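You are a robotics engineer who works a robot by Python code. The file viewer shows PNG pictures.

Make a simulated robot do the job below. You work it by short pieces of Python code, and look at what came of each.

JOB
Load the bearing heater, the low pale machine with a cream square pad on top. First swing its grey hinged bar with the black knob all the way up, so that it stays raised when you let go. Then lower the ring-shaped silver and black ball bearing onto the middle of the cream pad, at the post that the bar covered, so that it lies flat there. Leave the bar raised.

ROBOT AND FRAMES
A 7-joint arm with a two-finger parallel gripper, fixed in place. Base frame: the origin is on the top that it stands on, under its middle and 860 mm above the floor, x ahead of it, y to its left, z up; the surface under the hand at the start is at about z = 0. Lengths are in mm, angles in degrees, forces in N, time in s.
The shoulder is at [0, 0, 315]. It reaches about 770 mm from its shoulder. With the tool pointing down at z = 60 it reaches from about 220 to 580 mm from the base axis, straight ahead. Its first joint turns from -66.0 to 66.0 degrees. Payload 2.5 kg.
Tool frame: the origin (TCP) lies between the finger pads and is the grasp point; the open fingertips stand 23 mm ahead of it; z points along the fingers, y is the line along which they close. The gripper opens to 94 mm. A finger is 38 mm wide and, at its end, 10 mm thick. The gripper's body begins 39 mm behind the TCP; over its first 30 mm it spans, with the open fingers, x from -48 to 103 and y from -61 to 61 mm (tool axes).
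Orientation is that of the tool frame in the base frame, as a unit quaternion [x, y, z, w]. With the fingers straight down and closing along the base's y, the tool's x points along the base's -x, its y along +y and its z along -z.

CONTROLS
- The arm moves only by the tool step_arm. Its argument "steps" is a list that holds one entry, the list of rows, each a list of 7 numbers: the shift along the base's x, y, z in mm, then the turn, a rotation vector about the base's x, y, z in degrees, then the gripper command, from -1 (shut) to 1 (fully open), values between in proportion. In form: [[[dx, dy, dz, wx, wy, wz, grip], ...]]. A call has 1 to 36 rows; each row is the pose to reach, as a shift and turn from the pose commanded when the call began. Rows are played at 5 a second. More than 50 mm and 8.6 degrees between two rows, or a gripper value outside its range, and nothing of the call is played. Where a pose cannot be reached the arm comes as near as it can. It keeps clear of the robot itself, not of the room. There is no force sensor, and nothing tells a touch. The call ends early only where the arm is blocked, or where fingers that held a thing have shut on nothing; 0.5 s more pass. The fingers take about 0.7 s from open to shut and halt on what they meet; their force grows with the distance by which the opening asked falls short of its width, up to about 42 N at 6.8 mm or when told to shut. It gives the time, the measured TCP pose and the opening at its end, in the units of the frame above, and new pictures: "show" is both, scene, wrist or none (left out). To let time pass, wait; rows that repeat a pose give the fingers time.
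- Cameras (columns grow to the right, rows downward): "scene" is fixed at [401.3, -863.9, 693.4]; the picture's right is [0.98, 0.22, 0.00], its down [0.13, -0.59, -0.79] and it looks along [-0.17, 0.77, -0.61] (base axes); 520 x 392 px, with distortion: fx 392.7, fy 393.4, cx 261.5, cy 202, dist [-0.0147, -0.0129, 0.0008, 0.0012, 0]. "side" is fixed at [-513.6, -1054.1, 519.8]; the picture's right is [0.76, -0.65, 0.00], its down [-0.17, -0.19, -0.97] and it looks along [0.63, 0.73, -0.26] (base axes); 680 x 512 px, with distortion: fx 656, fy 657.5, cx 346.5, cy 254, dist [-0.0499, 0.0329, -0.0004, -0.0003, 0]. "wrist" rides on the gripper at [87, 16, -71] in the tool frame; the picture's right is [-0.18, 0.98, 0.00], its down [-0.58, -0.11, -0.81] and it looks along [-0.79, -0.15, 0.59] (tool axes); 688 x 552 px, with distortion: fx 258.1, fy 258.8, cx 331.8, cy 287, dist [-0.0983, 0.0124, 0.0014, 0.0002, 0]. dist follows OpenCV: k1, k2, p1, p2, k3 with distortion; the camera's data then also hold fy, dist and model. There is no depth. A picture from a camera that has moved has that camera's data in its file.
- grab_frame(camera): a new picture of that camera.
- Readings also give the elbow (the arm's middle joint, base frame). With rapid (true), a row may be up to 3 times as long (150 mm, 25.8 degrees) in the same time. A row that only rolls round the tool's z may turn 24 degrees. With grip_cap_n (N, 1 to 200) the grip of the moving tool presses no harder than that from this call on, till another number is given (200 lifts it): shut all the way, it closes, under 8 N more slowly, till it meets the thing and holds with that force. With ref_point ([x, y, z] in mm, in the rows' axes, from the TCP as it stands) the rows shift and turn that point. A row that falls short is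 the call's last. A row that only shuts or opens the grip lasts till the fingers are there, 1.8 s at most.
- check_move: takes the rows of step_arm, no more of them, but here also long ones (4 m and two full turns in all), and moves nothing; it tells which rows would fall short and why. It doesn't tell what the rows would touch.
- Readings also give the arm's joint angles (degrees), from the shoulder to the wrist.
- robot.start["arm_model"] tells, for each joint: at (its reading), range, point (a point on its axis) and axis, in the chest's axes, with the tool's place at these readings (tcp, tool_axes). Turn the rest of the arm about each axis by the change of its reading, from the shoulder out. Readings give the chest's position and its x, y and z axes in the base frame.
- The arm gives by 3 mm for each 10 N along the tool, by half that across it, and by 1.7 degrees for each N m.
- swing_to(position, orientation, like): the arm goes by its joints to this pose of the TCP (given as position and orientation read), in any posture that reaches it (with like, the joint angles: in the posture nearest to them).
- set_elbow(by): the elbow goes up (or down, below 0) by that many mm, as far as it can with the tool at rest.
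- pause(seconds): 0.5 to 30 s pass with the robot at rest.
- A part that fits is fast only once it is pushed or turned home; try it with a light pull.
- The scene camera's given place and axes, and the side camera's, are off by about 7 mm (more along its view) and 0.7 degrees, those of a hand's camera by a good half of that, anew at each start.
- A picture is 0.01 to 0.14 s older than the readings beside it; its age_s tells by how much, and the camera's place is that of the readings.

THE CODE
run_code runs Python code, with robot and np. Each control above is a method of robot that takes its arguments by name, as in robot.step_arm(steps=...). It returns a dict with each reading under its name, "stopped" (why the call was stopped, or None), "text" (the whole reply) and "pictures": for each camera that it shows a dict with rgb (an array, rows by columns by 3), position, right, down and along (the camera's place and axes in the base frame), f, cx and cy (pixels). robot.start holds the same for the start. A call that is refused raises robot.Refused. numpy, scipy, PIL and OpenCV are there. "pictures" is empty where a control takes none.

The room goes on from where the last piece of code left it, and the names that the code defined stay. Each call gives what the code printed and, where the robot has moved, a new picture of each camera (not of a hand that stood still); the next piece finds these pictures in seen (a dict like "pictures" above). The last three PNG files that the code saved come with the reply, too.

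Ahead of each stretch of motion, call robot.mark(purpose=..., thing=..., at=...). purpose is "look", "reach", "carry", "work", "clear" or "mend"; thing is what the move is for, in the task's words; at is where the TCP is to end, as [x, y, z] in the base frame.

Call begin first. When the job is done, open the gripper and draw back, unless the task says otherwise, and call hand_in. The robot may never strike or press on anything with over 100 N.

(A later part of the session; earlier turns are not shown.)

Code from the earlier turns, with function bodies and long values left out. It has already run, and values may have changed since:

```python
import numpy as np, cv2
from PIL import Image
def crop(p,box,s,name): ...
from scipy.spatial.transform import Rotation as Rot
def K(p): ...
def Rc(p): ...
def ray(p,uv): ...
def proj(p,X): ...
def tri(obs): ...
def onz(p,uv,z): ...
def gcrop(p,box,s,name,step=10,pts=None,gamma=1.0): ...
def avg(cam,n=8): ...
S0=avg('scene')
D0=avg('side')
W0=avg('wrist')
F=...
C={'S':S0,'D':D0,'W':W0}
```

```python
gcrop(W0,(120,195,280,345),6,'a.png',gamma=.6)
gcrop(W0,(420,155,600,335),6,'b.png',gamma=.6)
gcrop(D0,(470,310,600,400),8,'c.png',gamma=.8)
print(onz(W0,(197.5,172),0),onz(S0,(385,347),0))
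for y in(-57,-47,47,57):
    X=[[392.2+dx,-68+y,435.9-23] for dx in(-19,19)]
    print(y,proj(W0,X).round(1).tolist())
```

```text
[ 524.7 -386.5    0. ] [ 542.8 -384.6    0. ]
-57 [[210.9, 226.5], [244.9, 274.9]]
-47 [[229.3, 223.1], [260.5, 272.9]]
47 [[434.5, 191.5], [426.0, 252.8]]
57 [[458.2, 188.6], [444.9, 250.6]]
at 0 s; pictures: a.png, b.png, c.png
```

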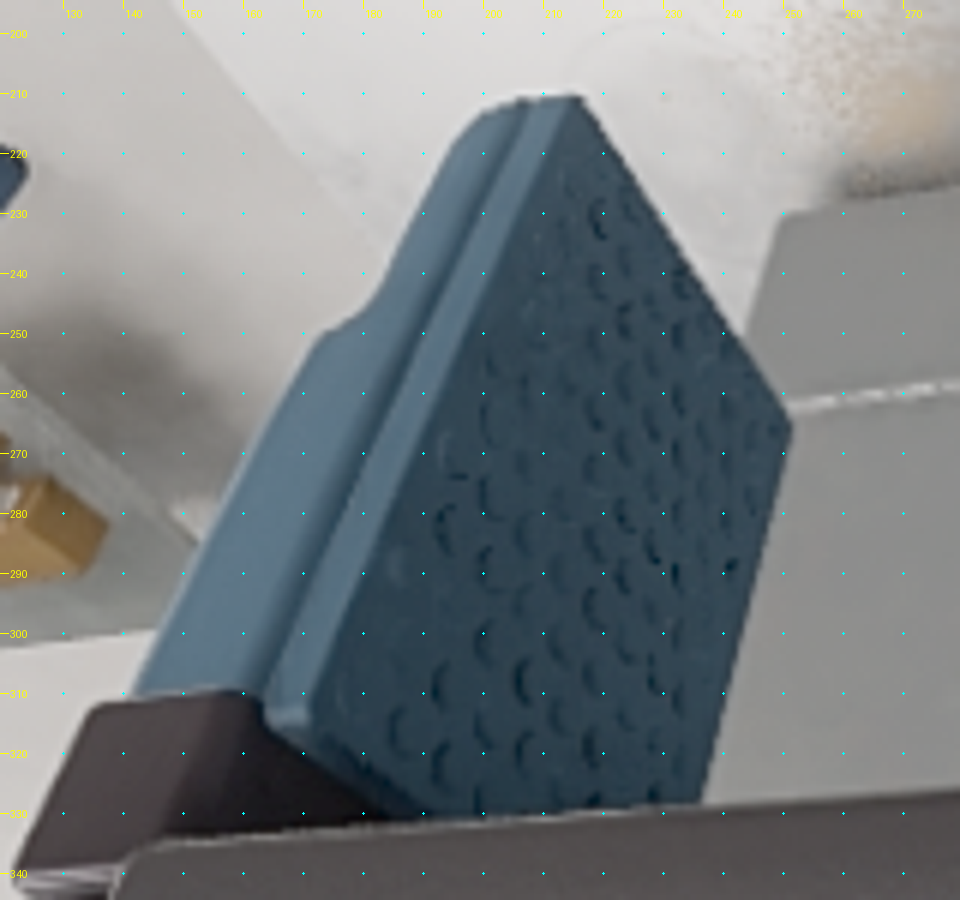

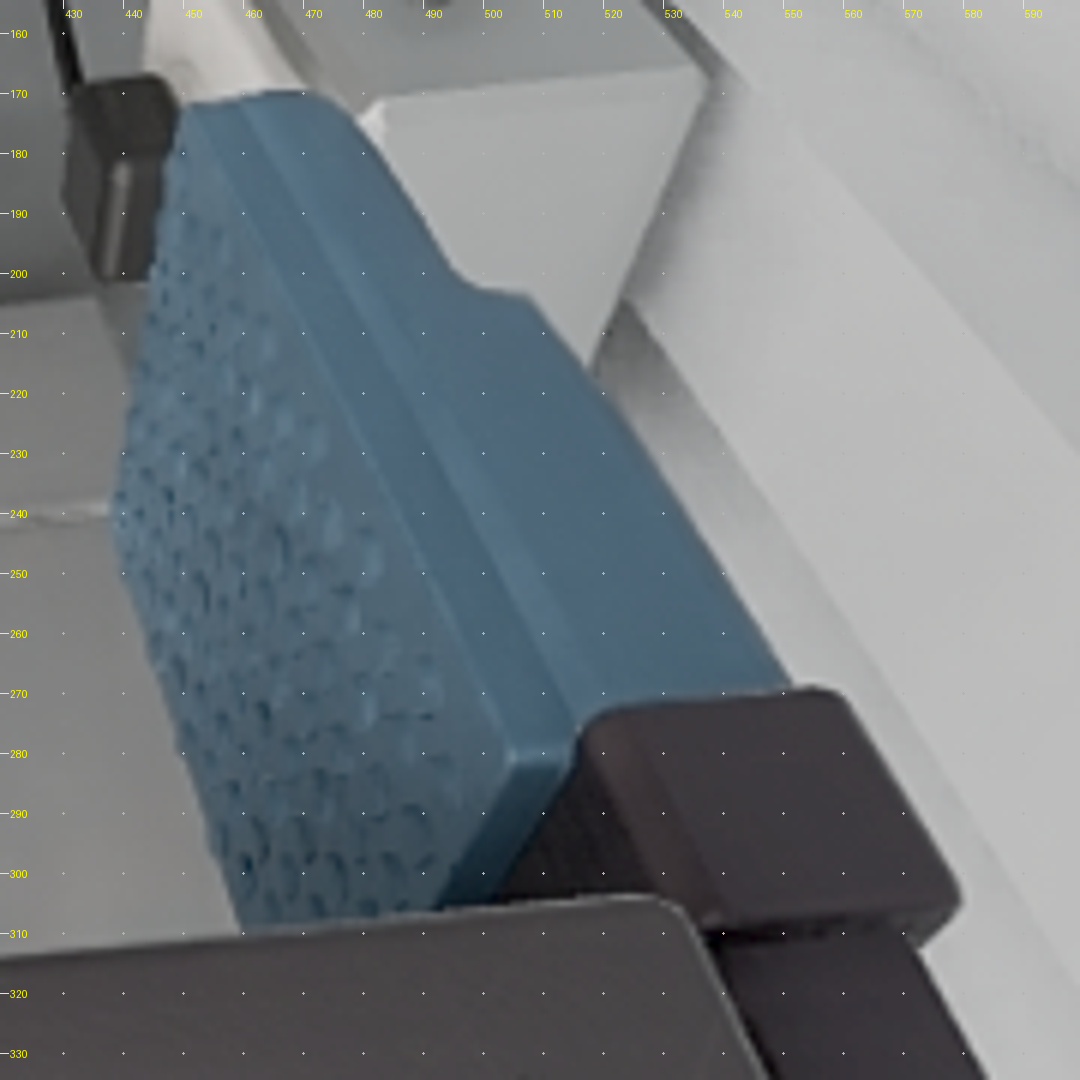

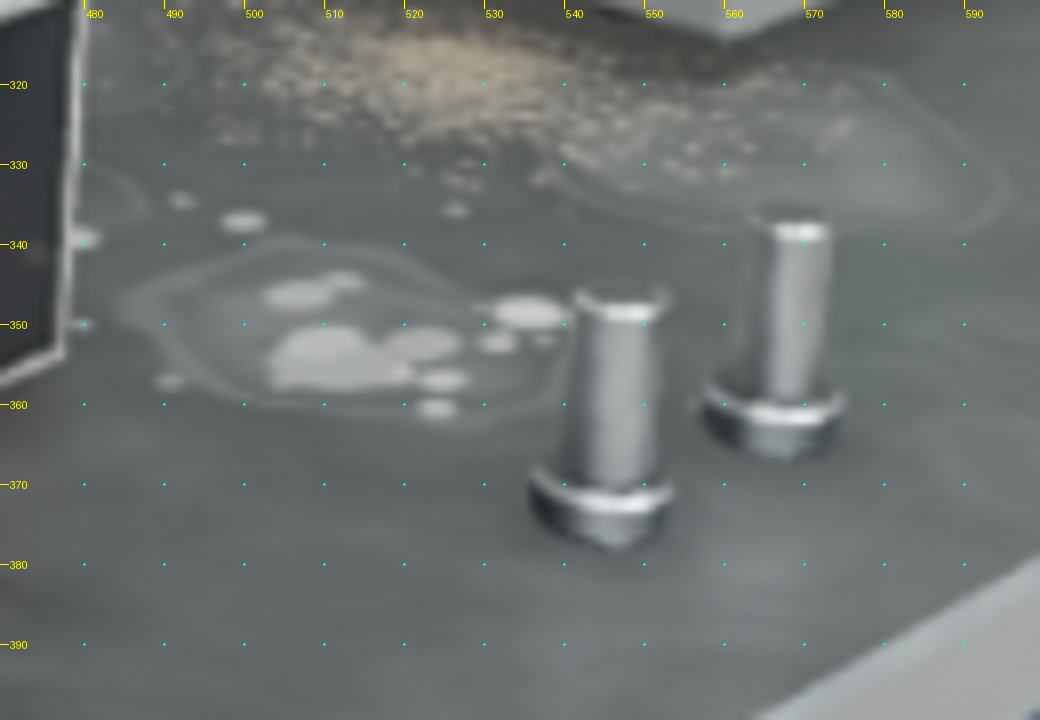

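```python
from scipy.optimize import least_squares
# parameters: name -> (init/prior, sigma)
PAR={}
def par(n,v,s): PAR[n]=(v,s)
for c,k in(('S',1),('D',1),('W',.6)):
    for i,s in enumerate((6,6,14)): par(f'{c}t{i}',0,s*k)
    for i in range(3): par(f'{c}r{i}',0,.6*k)
for n,v in dict(px=272,py=-212,pz=125,pa=77,pb=77,psi=0,bl=-18,br=128,bw=13,bz0=168,bz1=194,kz=228,kx=0,hl=93,hr=127,hw=16,hz=164,tz=120,Bx=231,By=-460,Bz=15,fy=-148,fl=-133,fr=136,fz0=10,fz1=100).items(): par(n,v,100)
par('bench',0,1.5);par('fw',19,.5);par('fo',0,1.0);par('ft',23,.5)
def H(q,x,y,z):
    c,s=np.cos(np.radians(q['psi'])),np.sin(np.radians(q['psi']))
    return np.array([q['px']+c*x-s*y,q['py']+s*x+c*y,z])
PT={
'knobtop':lambda q:H(q,q['kx'],0,q['kz']),
'postbase':lambda q:H(q,0,0,q['pz']),
'bar_fl_top':lambda q:H(q,q['bl'],-q['bw'],q['bz1']),
'bar_fl_bot':lambda q:H(q,q['bl'],-q['bw'],q['bz0']),
'bar_bl_top':lambda q:H(q,q['bl'],q['bw'],q['bz1']),
'bar_fr_top':lambda q:H(q,q['br'],-q['bw'],q['bz1']),
'bar_br_top':lambda q:H(q,q['br'],q['bw'],q['bz1']),
'blk_fl_top':lambda q:H(q,q['hl'],-q['hw'],q['hz']),
'blk_fr_top':lambda q:H(q,q['hr'],-q['hw'],q['hz']),
'blk_fl_bot':lambda q:H(q,q['hl'],-q['hw'],q['tz']),
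'blk_fr_bot':lambda q:H(q,q['hr'],-q['hw'],q['tz']),
'blk_bl_bot':lambda q:H(q,q['hl'],q['hw'],q['tz']),
'blk_br_top':lambda q:H(q,q['hr'],q['hw'],q['hz']),
'pad_fl':lambda q:H(q,-q['pa'],-q['pb'],q['pz']),
'pad_fr':lambda q:H(q,q['pa'],-q['pb'],q['pz']),
'pad_bl':lambda q:H(q,-q['pa'],q['pb'],q['pz']),
'pad_br':lambda q:H(q,q['pa'],q['pb'],q['pz']),
'bearing':lambda q:np.array([q['Bx'],q['By'],q['Bz']]),
'panel_tl':lambda q:H(q,q['fl'],q['fy'],q['fz1']),
'panel_bl':lambda q:H(q,q['fl'],q['fy'],q['fz0']),
'panel_tr':lambda q:H(q,q['fr'],q['fy'],q['fz1']),
'panel_br':lambda q:H(q,q['fr'],q['fy'],q['fz0']),
}
def freept(n,X,bench=False):
    par(n+'x',X[0],300);par(n+'y',X[1],300)
    if bench: PT[n]=lambda q:np.array([q[n+'x'],q[n+'y'],q['bench']])
    else:
        par(n+'z',X[2],300);PT[n]=lambda q:np.array([q[n+'x'],q[n+'y'],q[n+'z']])
POSE={}
def addpose(k,pos,quat,width):
    POSE[k]=(np.array(pos,float),Rot.from_quat(quat).as_matrix(),width)
    for i in range(3): par(f'P{k}t{i}',0,1.0);par(f'P{k}r{i}',0,.15)
def pose(q,k):
    p,R,w=POSE[k]
    return p+np.array([q[f'P{k}t{i}'] for i in range(3)]),Rot.from_rotvec([q[f'P{k}r{i}'] for i in range(3)],degrees=True).as_matrix()@R
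addpose(0,robot.start['position'],robot.start['orientation'],94)
HE_R=Rc(W0)@POSE[0][1]; HE_t=np.array([87,16,-71.])
u_,_,vt_=np.linalg.svd(HE_R);HE_R=u_@vt_
def cam(q,c):
    b=c[0]
    dt=np.array([q[f'{b}t{i}'] for i in range(3)]);dR=Rot.from_rotvec([q[f'{b}r{i}'] for i in range(3)],degrees=True).as_matrix()
    if b=='W':
        p,R=pose(q,int(c[1:])); base=W0; R0=HE_R@R.T; p0=p+R@HE_t
    else:
        base=C[b];R0=Rc(base);p0=np.array(base['position'])
    Rn=dR@R0
    return dict(position=p0+R0.T@dt,right=Rn[0],down=Rn[1],along=Rn[2],f=base['f'],fy=base['fy'],cx=base['cx'],cy=base['cy'],dist=base['dist'])
def toolpt(k,sx,sy,out=0,inset=0):
    def f(q):
        p,R=pose(q,k); return p+R@np.array([sx*(q['fw']-inset),sy*(POSE[k][2]/2+q['fo']+out),q['ft']])
    return f
OBS=[]
def ob(n,c,uv,s=.6): OBS.append((n,c,np.array(uv,float),s))
freept('lamp',(223,-362,65))
for k,v in F.items():
    for c,uv in v.items(): ob(k,c+('0' if c=='W' else ''),uv)
ob('pad_br','W0',(281.5,37.8));ob('blk_bl_bot','W0',(236.3,64),1);ob('blk_br_top','W0',(237.3,106.8),1);ob('bar_bl_top','D',(358.5,255.7),1)
freept('sp1',(530,-385,0),True);ob('sp1','S',(385.3,347));ob('sp1','D',(535.4,348.5));ob('sp1','W0',(197.6,172))
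freept('sp2',(480,-385,0),True);ob('sp2','S',(351,349));ob('sp2','D',(524,360.4))
freept('sp3',(480,-300,0),True);ob('sp3','S',(360.7,299.6));ob('sp3','D',(479.5,339.2),1);ob('sp3','W0',(231.2,139))
freept('sp4',(520,-320,0),True);ob('sp4','S',(381,311.3));ob('sp4','D',(499.9,337.2));ob('sp4','W0',(230.4,161.3))
freept('pin1',(450,-470,50));ob('pin1','S',(341,359.3),1);ob('pin1','D',(547.2,346.8),1);ob('pin1','W0',(127,156.7),1.5)
freept('pin2',(520,-470,50));ob('pin2','S',(383.6,367.7),1);ob('pin2','D',(568.6,336.8),1);ob('pin2','W0',(151.7,187),1.5)
# fingers: tool x=+ is base -x
for nm,a in {'f0a':(1,-1),'f0b':(-1,-1),'f0c':(1,1),'f0d':(-1,1)}.items(): PT[nm]=toolpt(0,*a)
ob('f0a','W0',(216.3,210.3),1);ob('f0b','W0',(251.8,265),1);ob('f0c','W0',(449.7,171.3),1);ob('f0d','W0',(437.8,241),1)
ob('f0a','S',(331.4,77.3));ob('f0b','S',(352.2,78.9));ob('f0a','D',(382.5,131.2));ob('f0d','D',(363.3,127.4))
SOL={}
def solve(verbose=True,extra=None):
    names=list(PAR);x0=np.array([SOL.get(n,PAR[n][0]) for n in names],float)
    m=np.array([PAR[n][0] for n in names],float);sg=np.array([PAR[n][1] for n in names],float)
    def res(x):
        q=dict(zip(names,x));cs={c:cam(q,c) for c in set(o[1] for o in OBS)}
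        r=np.zeros((len(OBS),2))
        for c in cs:
            idx=[i for i,o in enumerate(OBS) if o[1]==c]
            uv=proj(cs[c],[PT[OBS[i][0]](q) for i in idx])
            r[idx]=(uv-np.array([OBS[i][2] for i in idx]))/np.array([OBS[i][3] for i in idx])[:,None]
        return np.r_[r.ravel(),(x-m)/sg,extra(q) if extra else []]
    o=least_squares(res,x0,x_scale=1.0)
    SOL.update(zip(names,o.x));sd=dict(zip(names,np.sqrt(np.diag(np.linalg.inv(o.jac.T@o.jac)))))
    if verbose:
        print('cost',o.cost,len(OBS))
        print(', '.join(f'{n}={SOL[n]:.2f}({sd[n]:.1f})' for n in names if not n.startswith(('sp','pin','lamp'))))
        for i,ob_ in enumerate(OBS):
            r=o.fun[2*i:2*i+2]
            if np.abs(r).max()>1.5: print(ob_[0],ob_[1],(r*ob_[3]).round(1))
    return sd
sd=solve()
```

```text
cost 19.167835522657366 69
St0=-2.39(3.7), St1=2.19(4.1), St2=20.09(4.4), Sr0=0.36(0.3), Sr1=-0.34(0.3), Sr2=-0.58(0.2), Dt0=-2.24(4.5), Dt1=0.49(3.9), Dt2=-3.52(6.4), Dr0=0.46(0.2), Dr1=0.50(0.2), Dr2=-0.10(0.2), Wt0=-0.26(0.6), Wt1=3.93(0.7), Wt2=10.84(1.4), Wr0=0.28(0.2), Wr1=0.09(0.2), Wr2=0.02(0.2), px=271.11(1.6), py=-197.84(1.7), pz=127.29(1.3), pa=78.85(0.6), pb=78.63(0.6), psi=-0.09(0.2), bl=-18.97(0.8), br=128.25(0.8), bw=13.22(0.4), bz0=173.26(1.5), bz1=199.31(1.1), kz=233.89(1.4), kx=-0.06(1.1), hl=92.70(0.8), hr=126.20(0.9), hw=15.52(0.8), hz=168.75(1.3), tz=121.26(1.4), Bx=228.21(2.2), By=-449.08(2.9), Bz=14.47(2.0), fy=-149.43(1.2), fl=-133.71(1.1), fr=134.53(1.1), fz0=16.18(1.7), fz1=105.06(1.5), bench=0.02(1.4), fw=18.67(0.3), fo=1.28(0.6), ft=23.01(0.5), P0t0=0.14(1.0), P0r0=-0.05(0.1), P0t1=-0.06(1.0), P0r1=-0.02(0.1), P0t2=0.11(1.0), P0r2=0.07(0.1)
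postbase S [0.  1.1]
postbase D [0. 1.]
at 0 s; pictures: none, as the robot has not moved
```

```python
AM=robot.start['arm_model'];q0=np.array(AM['at']);AX=np.array(AM['axis']);AX/=np.linalg.norm(AX,axis=1)[:,None];PP=np.array(AM['point']);RG=np.array(AM['range']);CH=np.array([0,0,315.])
def fk(q,jac=False):
    R=np.eye(3);t=np.zeros(3);pts=[];axs=[]
    for i in range(7):
        pts.append(R@PP[i]+t+CH);axs.append(R@AX[i])
        Ri=Rot.from_rotvec(AX[i]*np.radians(q[i]-q0[i])).as_matrix()
        t=R@(PP[i]-Ri@PP[i])+t;R=R@Ri
    p=R@np.array(AM['tcp'])+t+CH;Rt=R@np.array(AM['tool_axes']).T
    if jac:
        J=np.array([np.r_[np.cross(a,p-o),a*200] for a,o in zip(axs,pts)]).T
        return p,Rt,J,pts
    return p,Rt
def ik(p,R,q,n=40):
    q=np.array(q,float)
    for it in range(n):
        pc,Rc_,J,_=fk(q,True)
        e=np.r_[p-pc,200*Rot.from_matrix(R@Rc_.T).as_rotvec()]
        if np.linalg.norm(e)<.3:break
        mid=RG.mean(1);half=(RG[:,1]-RG[:,0])/2
        w=np.clip(1-((q-mid)/half)**6,.02,1)
        Jw=J*w
        dq=w*(Jw.T@np.linalg.solve(Jw@Jw.T+100*np.eye(6),e))
        q=np.clip(q+np.clip(np.degrees(dq),-10,10),RG[:,0],RG[:,1])
    return q,np.linalg.norm(e)
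Rdown=Rot.from_quat([0,1,0,0]).as_matrix()
Ry=lambda a:Rot.from_euler('y',a,degrees=True).as_matrix()
Rz=lambda a:Rot.from_euler('z',a,degrees=True).as_matrix()
hinge=np.array([380.5,-197.8,186.3]);G=np.array([271.1,-197.8,226])
p_s=np.array(robot.start['position'])
np.set_printoptions(suppress=True,linewidth=160)
for flip in(0,180):
  for az in(0,-30,-45,-60,-90):
    for tilt in(30,45,60,75,90):
        Rg=Rz(az)@Ry(-tilt)@Rdown@Rz(flip)
        q=q0.copy();rv=Rot.from_matrix(Rg@Rdown.T).as_rotvec();bad=0
        for s in np.linspace(0,1,12)[1:]:
            q,e=ik(p_s+(G-p_s)*s,Rot.from_rotvec(rv*s).as_matrix()@Rdown,q)
        if e>1: print(flip,az,tilt,'no start');continue
        qs=q.copy();last=0
        for th in range(5,125,5):
            q2,e=ik(hinge+Ry(th)@(G-hinge),Ry(th)@Rg,q)
            if e>1:break
            q=q2;last=th
        print(flip,az,tilt,'max',last,qs.round(),q.round())
```

```text
0 0 30 max 75 [  40.   10.   -8.  136.   62.   26. -102.] [ 10.  54. -25.  54.  -3. 114. -33.]
0 0 45 max 85 [  37.   13.  -17.  141.   97.   38. -140.] [ 11.  55. -24.  49.  -0. 113. -31.]
0 0 60 max 95 [  30.   21.  -30.  145.  113.   61. -158.] [ 10.  58. -29.  45.   6. 112. -32.]
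0 0 75 max 105 [  26.   35.  -37.  146.  121.   89. -165.] [ 10.  60. -30.  42.  11. 108. -31.]
0 0 90 max 120 [  27.   48.  -35.  144.  129.  113. -169.] [ 12.  70. -36.  27.  19. 114. -30.]
0 -30 30 max 80 [ 45.   7.   7. 140.  41.   5. -48.] [  3.  58. -31.  53. -13. 114. -12.]
0 -30 45 no start
0 -30 60 no start
0 -30 75 no start
0 -30 90 no start
0 -45 30 max 80 [  9.   8. -25. 140. -33.   5.  44.] [  4.  57. -23.  55. -24. 113.   4.]
0 -45 45 no start
0 -45 60 no start
0 -45 75 no start
0 -45 90 no start
0 -60 30 max 85 [  6.   9. -24. 138. -56.  14.  84.] [ -7.  71. -53.  49. -12. 115.  -1.]
0 -60 45 max 105 [  16.   10.   -8.  145. -118.   27.  149.] [ -6.  80. -56.  37. -18. 114. -16.]
0 -60 60 no start
0 -60 75 no start
0 -60 90 no start
0 -90 30 max 85 [  4.  14. -20. 131. -46.  32. 106.] [-11.  81. -69.  49. -12. 115.  15.]
0 -90 45 max 120 [  0.  17. -17. 134. -72.  40. 136.] [ -6.  91. -54.  33. -45. 114.  -9.]
0 -90 60 max 120 [ -0.  23. -11. 136. -86.  54. 155.] [ -4.  73. -19.  57. -73. 107.   8.]
0 -90 75 max 120 [  2.  32.  -5. 136. -92.  71. 167.] [ -2.  62.  -9.  73. -82.  97.  15.]
0 -90 90 max 120 [  30.   45.   25.  134. -103.  106.  172.] [ -8.  54. -17.  87. -82.  78.  20.]
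180 0 30 max 75 [ 27.  11. -21. 136.  65.  28.  76.] [  7.  55. -32.  54.   1. 114. 144.]
180 0 45 max 85 [ 34.  13. -20. 141.  97.  39.  40.] [  9.  56. -28.  49.   3. 113. 147.]
180 0 60 max 95 [ 41.  19. -18. 145. 112.  58.  21.] [ 11.  57. -25.  45.   4. 111. 150.]
180 0 75 max 105 [ 48.  29. -14. 146. 118.  78.   9.] [ 12.  59. -22.  42.   5. 108. 151.]
180 0 90 max 120 [ 55.  40.  -8. 144. 119.  96.  -1.] [ 15.  68. -19.  27.   5. 114. 154.]
180 -30 30 no start
180 -30 45 no start
180 -30 60 no start
180 -30 75 no start
180 -30 90 no start
180 -45 30 max 80 [  25.    7.   -8.  140.  -51.    6. -119.] [   9.   55.  -11.   55.  -31.  115. -172.]
180 -45 45 no start
180 -45 60 no start
180 -45 75 no start
180 -45 90 no start
180 -60 30 max 80 [ 21.   8.  -8. 138. -62.  16. -91.] [   4.   58.  -20.   56.  -32.  114. -163.]
180 -60 45 max 95 [  15.   10.   -9.  145. -118.   27.  -31.] [   5.   62.  -10.   52.  -48.  114. -170.]
180 -60 60 no start
180 -60 75 no start
180 -60 90 no start
180 -90 30 max 85 [ 18.  13.  -5. 131. -51.  35. -70.] [ -11.   80.  -67.   49.  -13.  115. -164.]
180 -90 45 max 105 [ 10.  16.  -6. 134. -74.  43. -43.] [  -6.   77.  -36.   47.  -51.  114. -168.]
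180 -90 60 max 120 [  4.  23.  -7. 136. -86.  56. -25.] [   1.   72.   -8.   57.  -82.  112. -171.]
180 -90 75 max 120 [ -1.  32.  -8. 136. -92.  70. -13.] [  -1.   62.   -7.   73.  -84.   98. -165.]
180 -90 90 max 120 [ -5.  42. -11. 134. -93.  83.  -5.] [  -3.   53.   -9.   87.  -87.   83. -160.]
at 0 s; pictures: none, as the robot has not moved
```

```python
CMD={'p':np.array(robot.start['position'],float),'R':Rdown.copy(),'g':1.0}
gw=lambda w:w/47.-1
def rows_of(path):
    return [[*(np.array(p)-CMD['p']).round(2).tolist(),*Rot.from_matrix(R@CMD['R'].T).as_rotvec(degrees=True).round(3).tolist(),float(np.clip(g,-1,1))] for p,R,g in path]
def play(path,**kw):
    r=robot.step_arm(steps=[rows_of(path)],**kw)
    CMD['p'],CMD['R'],CMD['g']=np.array(path[-1][0],float),path[-1][1],path[-1][2]
    print(r['text']);print('stopped',r['stopped'],'cmd',CMD['p'].round(1),Rot.from_matrix(CMD['R']).as_quat().round(4))
    return r
def check(path): print(robot.check_move(steps=[rows_of(path)])['text'])
ease=lambda n:(lambda t:.5-.5*np.cos(np.pi*t))(np.linspace(0,1,n+1)[1:])
def slerp(R0,R1,s): return Rot.from_rotvec(Rot.from_matrix(R1@R0.T).as_rotvec()*s).as_matrix()@R0
def bez(ctrl,R1,g1,n,R0=None,g0=None,rs=(0,1),gs=(0,1)):
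    from math import comb
    ctrl=np.array(ctrl,float);k=len(ctrl)-1;t=np.linspace(0,1,400)[:,None]
    c=sum(comb(k,i)*t**i*(1-t)**(k-i)*ctrl[i] for i in range(k+1))
    L=np.r_[0,np.cumsum(np.linalg.norm(np.diff(c,axis=0),axis=1))];L/=L[-1]
    R0=CMD['R'] if R0 is None else R0;g0=CMD['g'] if g0 is None else g0
    f=lambda s,a:float(np.clip((s-a[0])/(a[1]-a[0]),0,1))
    return [(np.array([np.interp(s,L,c[:,j]) for j in range(3)]),slerp(R0,R1,f(s,rs)),g0+(g1-g0)*f(s,gs)) for s in ease(n)]
Rg=Ry(-15)@Rdown;Cc=np.array([271.1,-197.8,224.])
Pg=Cc-13*Rg[:,2];Ppre=Pg-50*Rg[:,2]
print(Pg,Ppre)
path=bez([CMD['p'],Ppre-60*Rg[:,2],Ppre],Rg,gw(56),11)
def swingpose(th,Cc=Cc,hinge=hinge):
    R=Ry(-15+th*25/100)@Rdown; return hinge+Ry(th)@(Cc-hinge)-13*R[:,2],R
check(path+[(Pg,Rg,0)]+[(*swingpose(t),0) for t in range(10,131,10)])
robot.mark(purpose='reach',thing='black knob of the hinged bar',at=Pg.round(1).tolist())
r=play(path)
S1=avg('scene');D1=avg('side');W1=avg('wrist');addpose(1,r['position'],r['orientation'],r['width'])
```

```text
[ 267.73535241 -197.8         236.55703574] [ 254.79440016 -197.8         284.85332706]
every row is in reach
time: 2.6
position: [253.2, -198.2, 287.0]
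orientation: [0.0, 0.991, -0.002, 0.131]
width: 56.1
joint angles: [26.3, 1.5, -17.2, 126.5, 15.9, 42.0, -54.4]
elbow: [29.5, -20.3, 615.2]
joints allow a turn about the tool's z of: [220.0, -110.0]
chest position: [0.7, -1.3, 315.6]
chest axes: [[1.0, 0.0, 0.0], [0.0, 1.0, 0.0], [0.0, 0.0, 1.0]]
stopped None cmd [ 254.8 -197.8  284.9] [0.     0.9914 0.     0.1305]
at 3 s; pictures: scene, wrist, side
```

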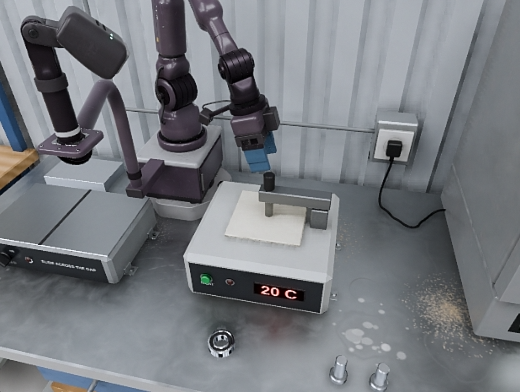

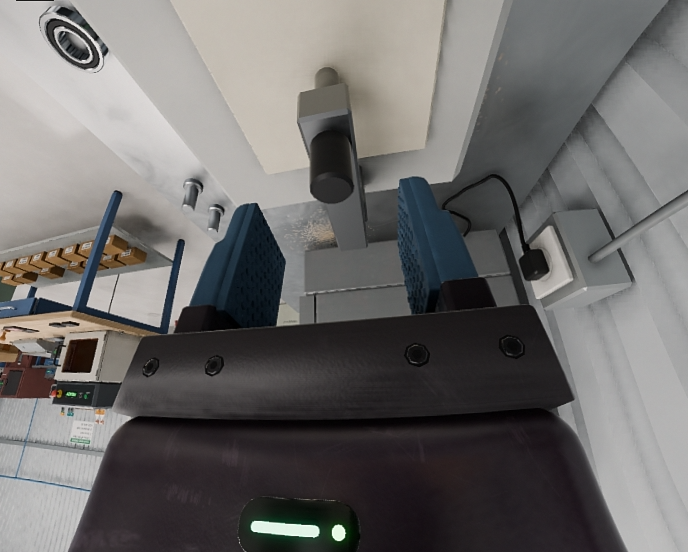

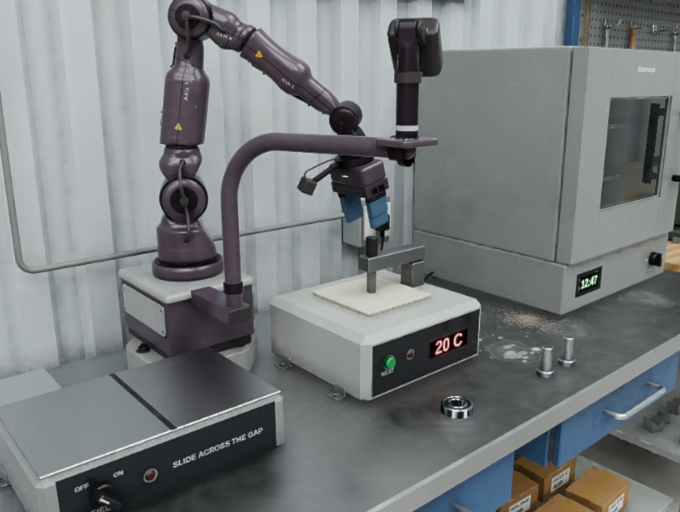

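```python
for n in PAR: SOL.setdefault(n,PAR[n][0])
for nm,a in {'a':(1,-1),'b':(-1,-1),'c':(1,1),'d':(-1,1)}.items(): PT['f1'+nm]=toolpt(1,*a)
names=[n for n in PT if not n.startswith(('f0','panel','sp','lamp'))]
X=[PT[n](SOL) for n in names]
uv=proj(cam(SOL,'W1'),X)
print(dict(zip(names,uv.round(1).tolist())))
print(W1['position'],POSE[1][1].T@(W1['position']-POSE[1][0]),POSE[0][1].T@(W0['position']-POSE[0][0]))
print((Rc(W1)@POSE[1][1]).round(4),HE_R.round(4))
gcrop(W1,(230,55,450,275),5,'a.png',pts=uv,gamma=.7)
gcrop(W1,(25,0,125,90),10,'b.png',pts=uv)
gcrop(S1,(230,125,295,205),8,'c1.png',pts=proj(cam(SOL,'S'),X),gamma=.7)
gcrop(D1,(330,175,400,255),8,'c2.png',pts=proj(cam(SOL,'D'),X),gamma=.7)
def hcat(fs,name):
    ims=[Image.open(f) for f in fs];o=Image.new('RGB',(sum(i.width for i in ims),max(i.height for i in ims)));x=0
    for i in ims:o.paste(i,(x,0));x+=i.width
    import os
    for f in fs: os.remove(f)
    o.save(name)
hcat(['c1.png','c2.png'],'c.png')
```

```text
{'knobtop': [335.7, 190.1], 'postbase': [328.7, 80.0], 'bar_fl_top': [303.2, 122.4], 'bar_fl_bot': [303.7, 94.9], 'bar_bl_top': [351.1, 113.1], 'bar_fr_top': [341.7, 250.2], 'bar_br_top': [366.9, 247.1], 'blk_fl_top': [332.4, 205.6], 'blk_fr_top': [337.8, 225.0], 'blk_fl_bot': [330.5, 169.7], 'blk_fr_bot': [335.7, 191.1], 'blk_bl_bot': [359.9, 165.0], 'blk_br_top': [366.2, 221.2], 'pad_fl': [161.7, -24.3], 'pad_fr': [268.6, 174.8], 'pad_bl': [469.5, -134.6], 'pad_br': [424.5, 149.1], 'bearing': [76.0, 46.6], 'pin1': [188.5, 208.7], 'pin2': [213.1, 231.0], 'f1a': [256.5, 201.8], 'f1b': [285.1, 260.5], 'f1c': [399.9, 178.3], 'f1d': [398.7, 246.2]}
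[ 152.9 -181.5  331.8] [ 85.20540968  16.46954824 -69.38884739] [ 87.5  15.6 -72.6]
[[-0.1847  0.9828 -0.0015]
 [-0.5827 -0.1106 -0.8051]
 [-0.7914 -0.1479  0.5931]] [[-0.1831  0.9831  0.0016]
 [-0.5826 -0.1072 -0.8056]
 [-0.7919 -0.1484  0.5924]]
at 3 s; pictures: a.png, b.png, c.png
```

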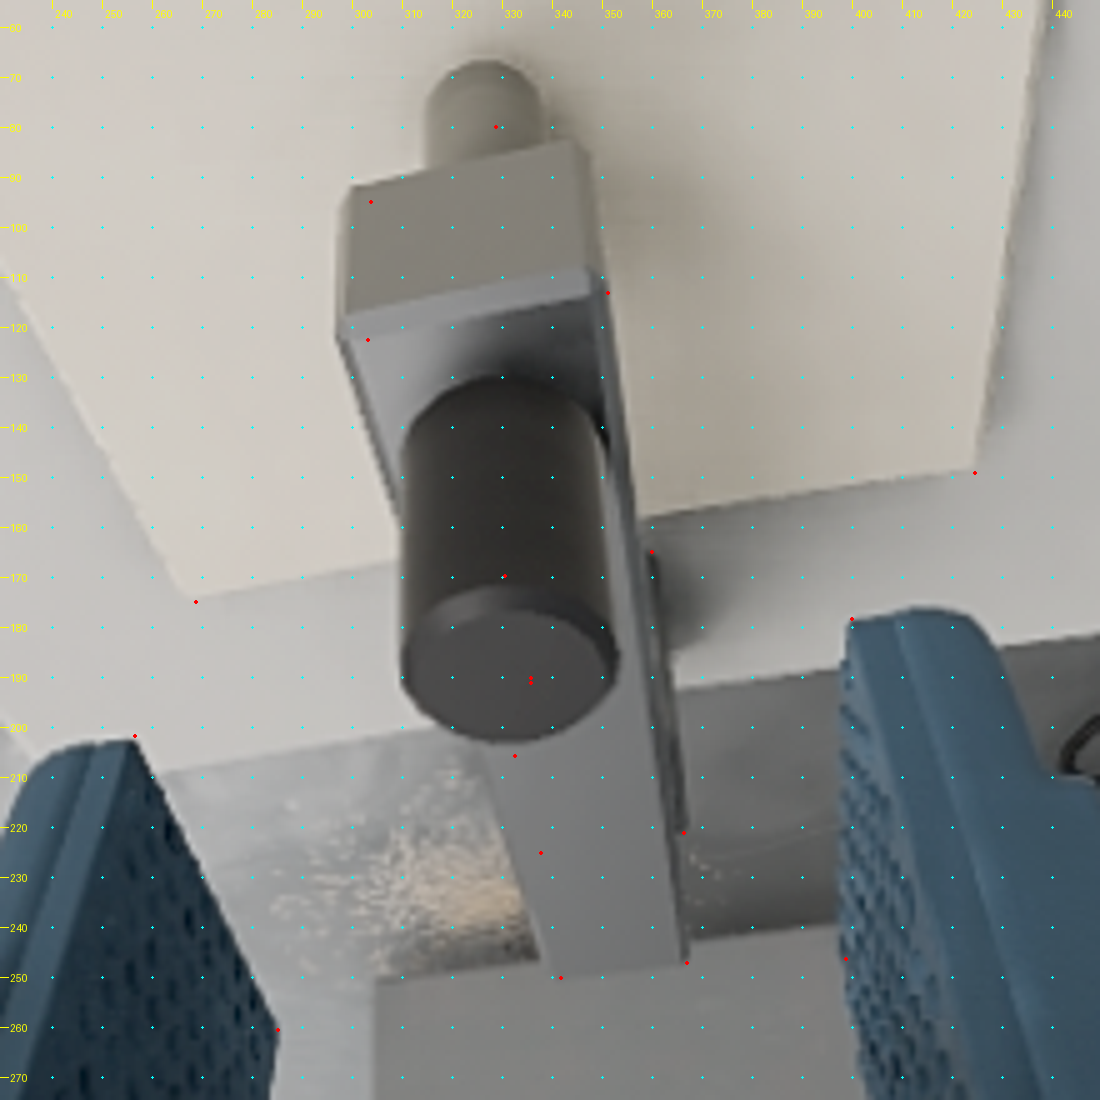

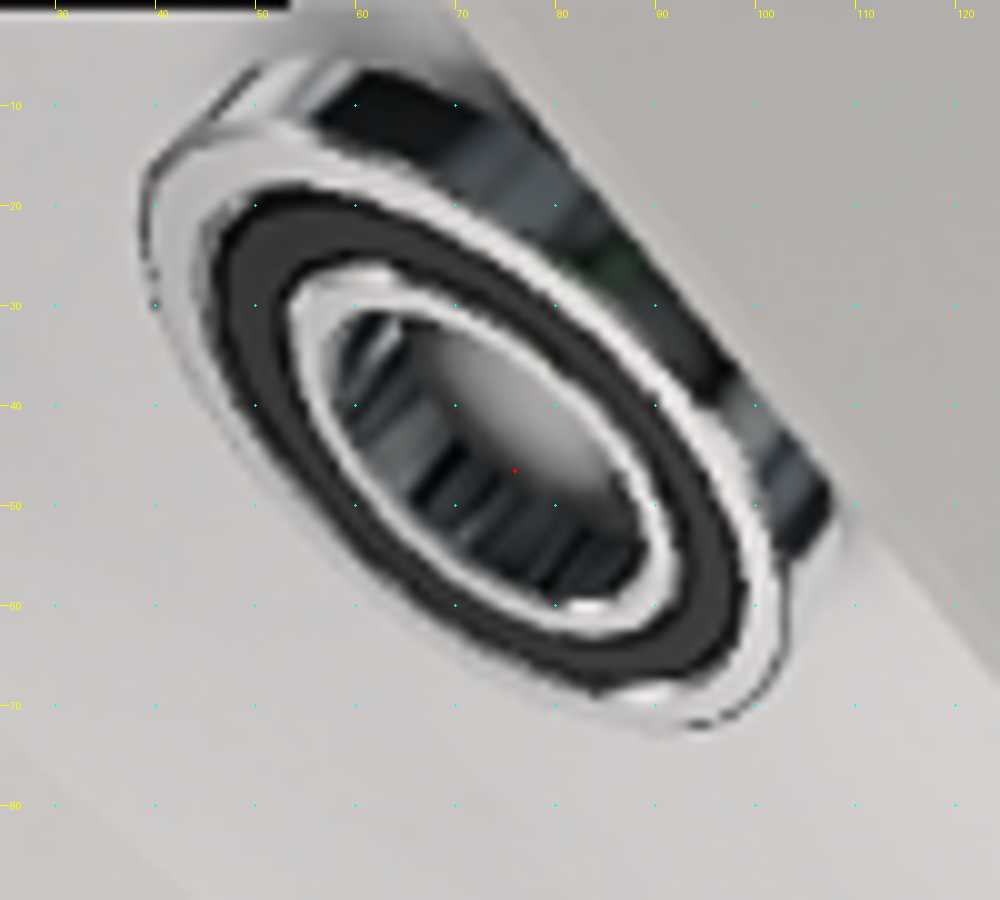

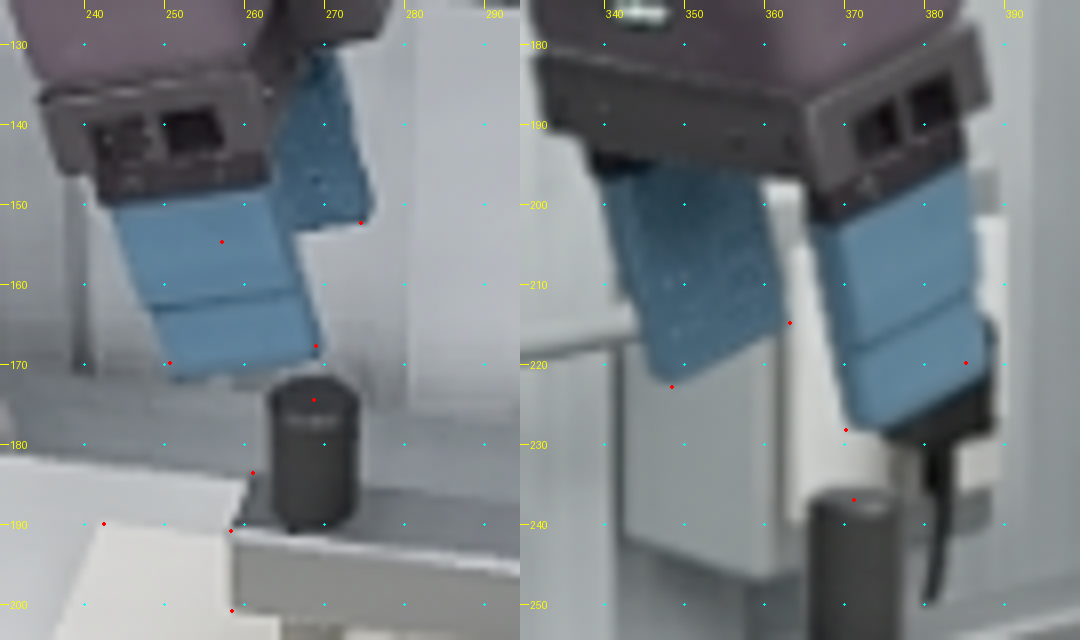

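```python
Rt0=np.array(AM['tool_axes']).T;u_,_,vt_=np.linalg.svd(Rt0);Rt0=u_@vt_
tcp0=np.array(AM['tcp'])+CH
HE_R=Rc(W0)@Rt0;u_,_,vt_=np.linalg.svd(HE_R);HE_R=u_@vt_;HE_t=Rt0.T@(W0['position']-tcp0)
def tcp_from(W):
    R=Rot.from_matrix(Rc(W).T@HE_R).as_matrix();return W['position']-R@HE_t,R
def addposeW(k,W,width):
    p,R=tcp_from(W);POSE[k]=(p,R,width)
    for i in range(3): par(f'P{k}t{i}',0,.7);par(f'P{k}r{i}',0,.12);SOL[f'P{k}t{i}']=0;SOL[f'P{k}r{i}']=0
    for nm,a in {'a':(1,-1),'b':(-1,-1),'c':(1,1),'d':(-1,1)}.items():
        PT[f'f{k}'+nm]=toolpt(k,*a);PT[f'f{k}o'+nm]=toolpt(k,*a,out=7.5)
    print('pose',k,p.round(1),Rot.from_matrix(R@CMD['R'].T).as_rotvec(degrees=True).round(2))
addposeW(0,W0,94);addposeW(1,W1,56.1)
CMD['p']=CMD['p']+(tcp0-np.array(robot.start['position']));print(CMD['p'])
OBS[:]=[((n.replace('f0','f0o') if c=='S' else n),c,uv,s) for n,c,uv,s in OBS]
for n,uv_,s in [('knobtop',(331.6,189.6),1),('postbase',(326.4,78),1),('bar_fl_top',(296.8,119),1.5),('bar_fl_bot',(298,91.5),1.5),('bar_bl_top',(350,108.7),1.5),('bar_fr_top',(338.5,249.5),1),('bar_br_top',(367,246.6),1),('pad_fr',(267.3,174.6),.7),('pad_br',(424.5,148.3),.7),('bearing',(73.4,45.2),.8),('f1a',(256.7,202.2),1),('f1b',(285.3,260.5),1),('f1c',(399.5,178.3),1),('f1d',(397.7,246),1)]: ob(n,'W1',uv_,s)
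ob('f1oa','S',(250.5,172.2));ob('f1ob','S',(270,169.3));ob('f1d','S',(276,152));ob('f1c','D',(348.6,222.5));ob('f1d','D',(362.9,215));ob('f1a','D',(370.7,227.7))
sd=solve()
c1=cam(SOL,'W1')
def circle(c,r,n=36): a=np.linspace(0,2*np.pi,n,endpoint=False);return np.c_[c[0]+r*np.cos(a),c[1]+r*np.sin(a),np.full(n,c[2])]
print('knob d',np.linalg.norm(onz(c1,(309.7,189),SOL['kz']-1.5)-onz(c1,(353.4,185),SOL['kz']-1.5)),'post d',np.linalg.norm(onz(c1,(314.6,79),SOL['pz'])-onz(c1,(338.2,77),SOL['pz'])))
B=PT['bearing'](SOL)
gcrop(W1,(25,0,125,90),10,'b.png',pts=proj(c1,np.r_[circle(B,26),circle(B,12.5),circle(B-[0,0,15],26)]))
```

```text
pose 0 [391.7 -68.2 437.1] [-0.01 14.99  0.02]
pose 1 [ 255.4 -197.5  285.4] [-0.04 -0.05 -0.06]
[ 254.29440016 -198.          286.05332706]
cost 28.015309581513833 89
St0=-2.18(3.4), St1=3.03(3.7), St2=20.32(3.0), Sr0=0.38(0.3), Sr1=-0.29(0.2), Sr2=-0.57(0.2), Dt0=-1.53(4.0), Dt1=3.59(3.6), Dt2=-5.24(4.6), Dr0=0.35(0.2), Dr1=0.51(0.2), Dr2=-0.07(0.1), Wt0=0.36(0.4), Wt1=3.52(0.6), Wt2=11.50(0.9), Wr0=0.26(0.2), Wr1=0.24(0.2), Wr2=0.14(0.1), px=270.98(0.9), py=-198.81(0.7), pz=126.88(0.9), pa=78.92(0.5), pb=78.82(0.4), psi=-0.06(0.2), bl=-19.55(0.6), br=128.26(0.7), bw=13.92(0.3), bz0=172.81(1.1), bz1=198.66(0.8), kz=233.63(1.0), kx=0.12(0.9), hl=92.59(0.8), hr=126.12(0.8), hw=15.79(0.7), hz=168.37(1.1), tz=120.89(1.2), Bx=228.02(1.4), By=-450.00(1.6), Bz=13.50(1.5), fy=-149.55(1.0), fl=-133.86(1.0), fr=134.46(1.0), fz0=15.53(1.4), fz1=104.39(1.2), bench=-0.04(1.2), fw=18.59(0.2), fo=1.08(0.3), ft=22.94(0.5), P0t0=0.35(0.6), P0r0=0.03(0.1), P0t1=0.12(0.6), P0r1=-0.02(0.1), P0t2=-0.36(0.6), P0r2=0.05(0.1), P1t0=-0.28(0.6), P1r0=-0.10(0.1), P1t1=-0.12(0.6), P1r1=0.01(0.1), P1t2=0.47(0.6), P1r2=-0.01(0.1)
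postbase S [0.1 1. ]
postbase D [0.  0.9]
knob d 23.512762491889386 post d 17.240939649566666
at 3 s; pictures: b.png
```

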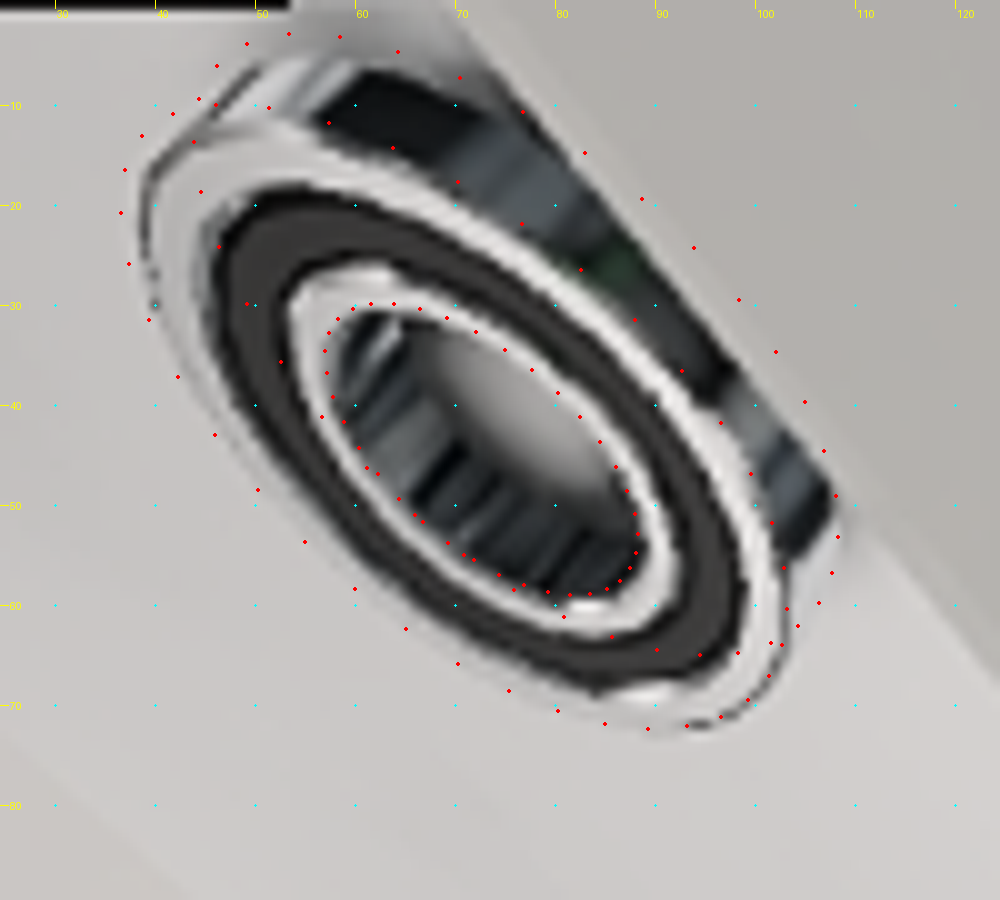

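```python
CMD['p']=np.array([254.7,-197.8,285.8])
Cc=np.array([271.0,-198.8,223.5]);hinge=np.array([380.0,-198.9,185.7])
Pg=Cc-13*Rg[:,2]
path=bez([CMD['p'],Pg],Rg,gw(44),5)
robot.mark(purpose='reach',thing='black knob of the hinged bar',at=Pg.round(1).tolist())
r=play(path+[(Pg,Rg,-1)],grip_cap_n=16)
S2=avg('scene');D2=avg('side');W2=avg('wrist');addposeW(2,W2,r['width'])
```

```text
time: 5.5
position: [266.8, -198.6, 235.3]
orientation: [0.0, 0.991, -0.001, 0.131]
width: 22.9
joint angles: [27.0, 10.1, -15.6, 128.4, 23.7, 32.8, -61.2]
elbow: [66.8, -41.6, 605.7]
joints allow a turn about the tool's z of: [270.0, -120.0]
chest position: [0.7, -1.3, 315.6]
chest axes: [[1.0, 0.0, 0.0], [0.0, 1.0, 0.0], [0.0, 0.0, 1.0]]
stopped None cmd [ 267.6 -198.8  236.1] [0.     0.9914 0.     0.1305]
pose 2 [ 267.1 -198.5  235.2] [-0.04 -0.04 -0.14]
at 6 s; pictures: scene, wrist, side
```

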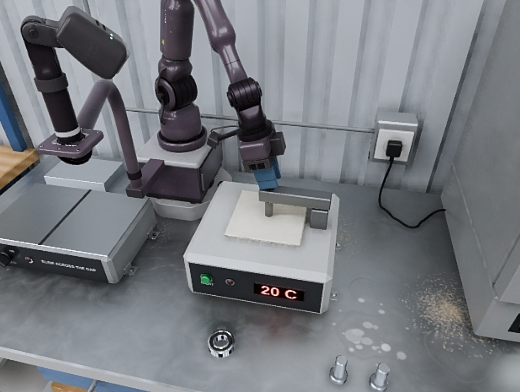

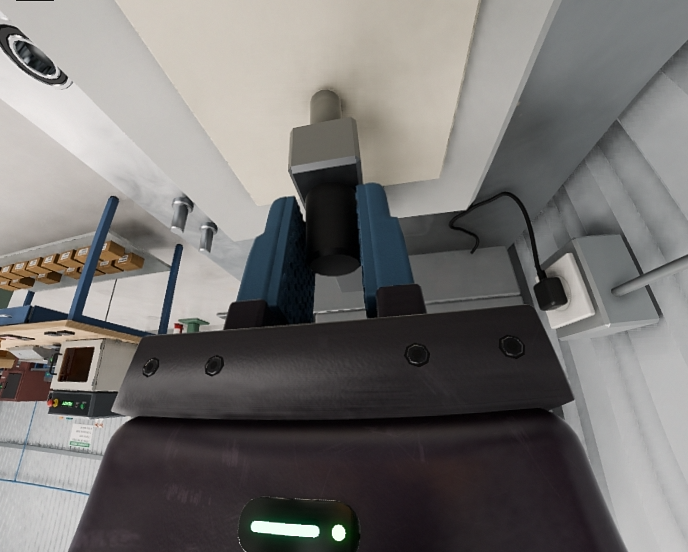

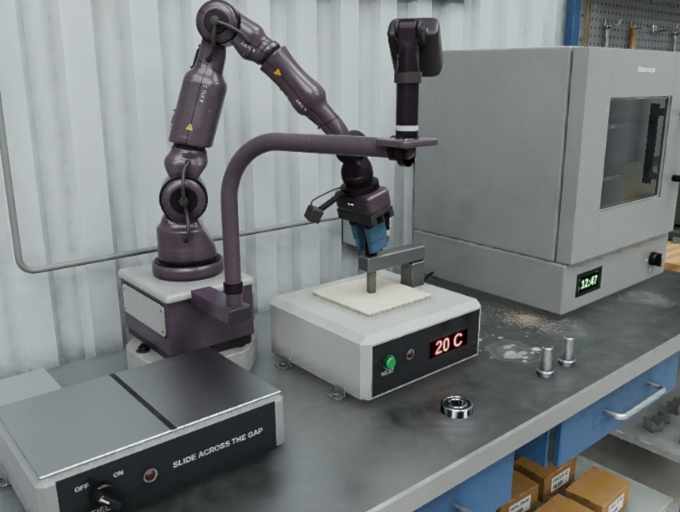

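```python
sp=lambda t:swingpose(t,Cc,hinge)
robot.mark(purpose='work',thing='grey hinged bar with the black knob',at=sp(100)[0].round(1).tolist())
r=play([(*sp(45*s),-1) for s in ease(9)])
S3=avg('scene');D3=avg('side');W3=avg('wrist');addposeW(3,W3,r['width'])
def barpts(th,hinge):
    q=SOL;pts=[]
    for y in(-q['bw'],q['bw']):
        for z in(q['bz0'],q['bz1']):
            for x in np.linspace(q['bl'],q['br'],8): pts.append(H(q,x,y,z))
    pts=np.r_[pts,circle(PT['knobtop'](q),11.7,12)]
    return hinge+(pts-hinge)@Ry(th).T
def showbar(S,D,W,k,th,hinge):
    X=barpts(th,hinge)
    gcrop(S,(250,105,380,240),8,'a.png',pts=proj(cam(SOL,'S'),X),gamma=.8)
    gcrop(D,(340,150,470,300),7,'b.png',pts=proj(cam(SOL,'D'),X),gamma=.8)
    gcrop(W,(220,100,450,340),4,'c.png',pts=proj(cam(SOL,f'W{k}'),X),gamma=.7)
showbar(S3,D3,W3,3,45,hinge)
```

```text
time: 7.0
position: [304.5, -199.6, 288.1]
orientation: [0.001, 0.998, -0.003, 0.06]
width: 19.0
joint angles: [19.8, 11.3, -16.7, 113.3, 9.1, 50.4, -41.4]
elbow: [76.5, -34.5, 605.9]
joints allow a turn about the tool's z of: [260.0, -130.0]
chest position: [0.7, -1.3, 315.6]
chest axes: [[1.0, 0.0, 0.0], [0.0, 1.0, 0.0], [0.0, 0.0, 1.0]]
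stopped in row 6: the held thing left the tool; the commanded pose is now the measured one
stopped stopped in row 6: the held thing left the tool; the commanded pose is now the measured one cmd [ 328.8 -198.8  302.5] [0.     0.9995 0.     0.0327]
pose 3 [ 305.  -198.4  288.1] [-0.3  -3.21 -0.18]
at 8 s; pictures: scene, wrist, side, a.png, b.png, c.png
```

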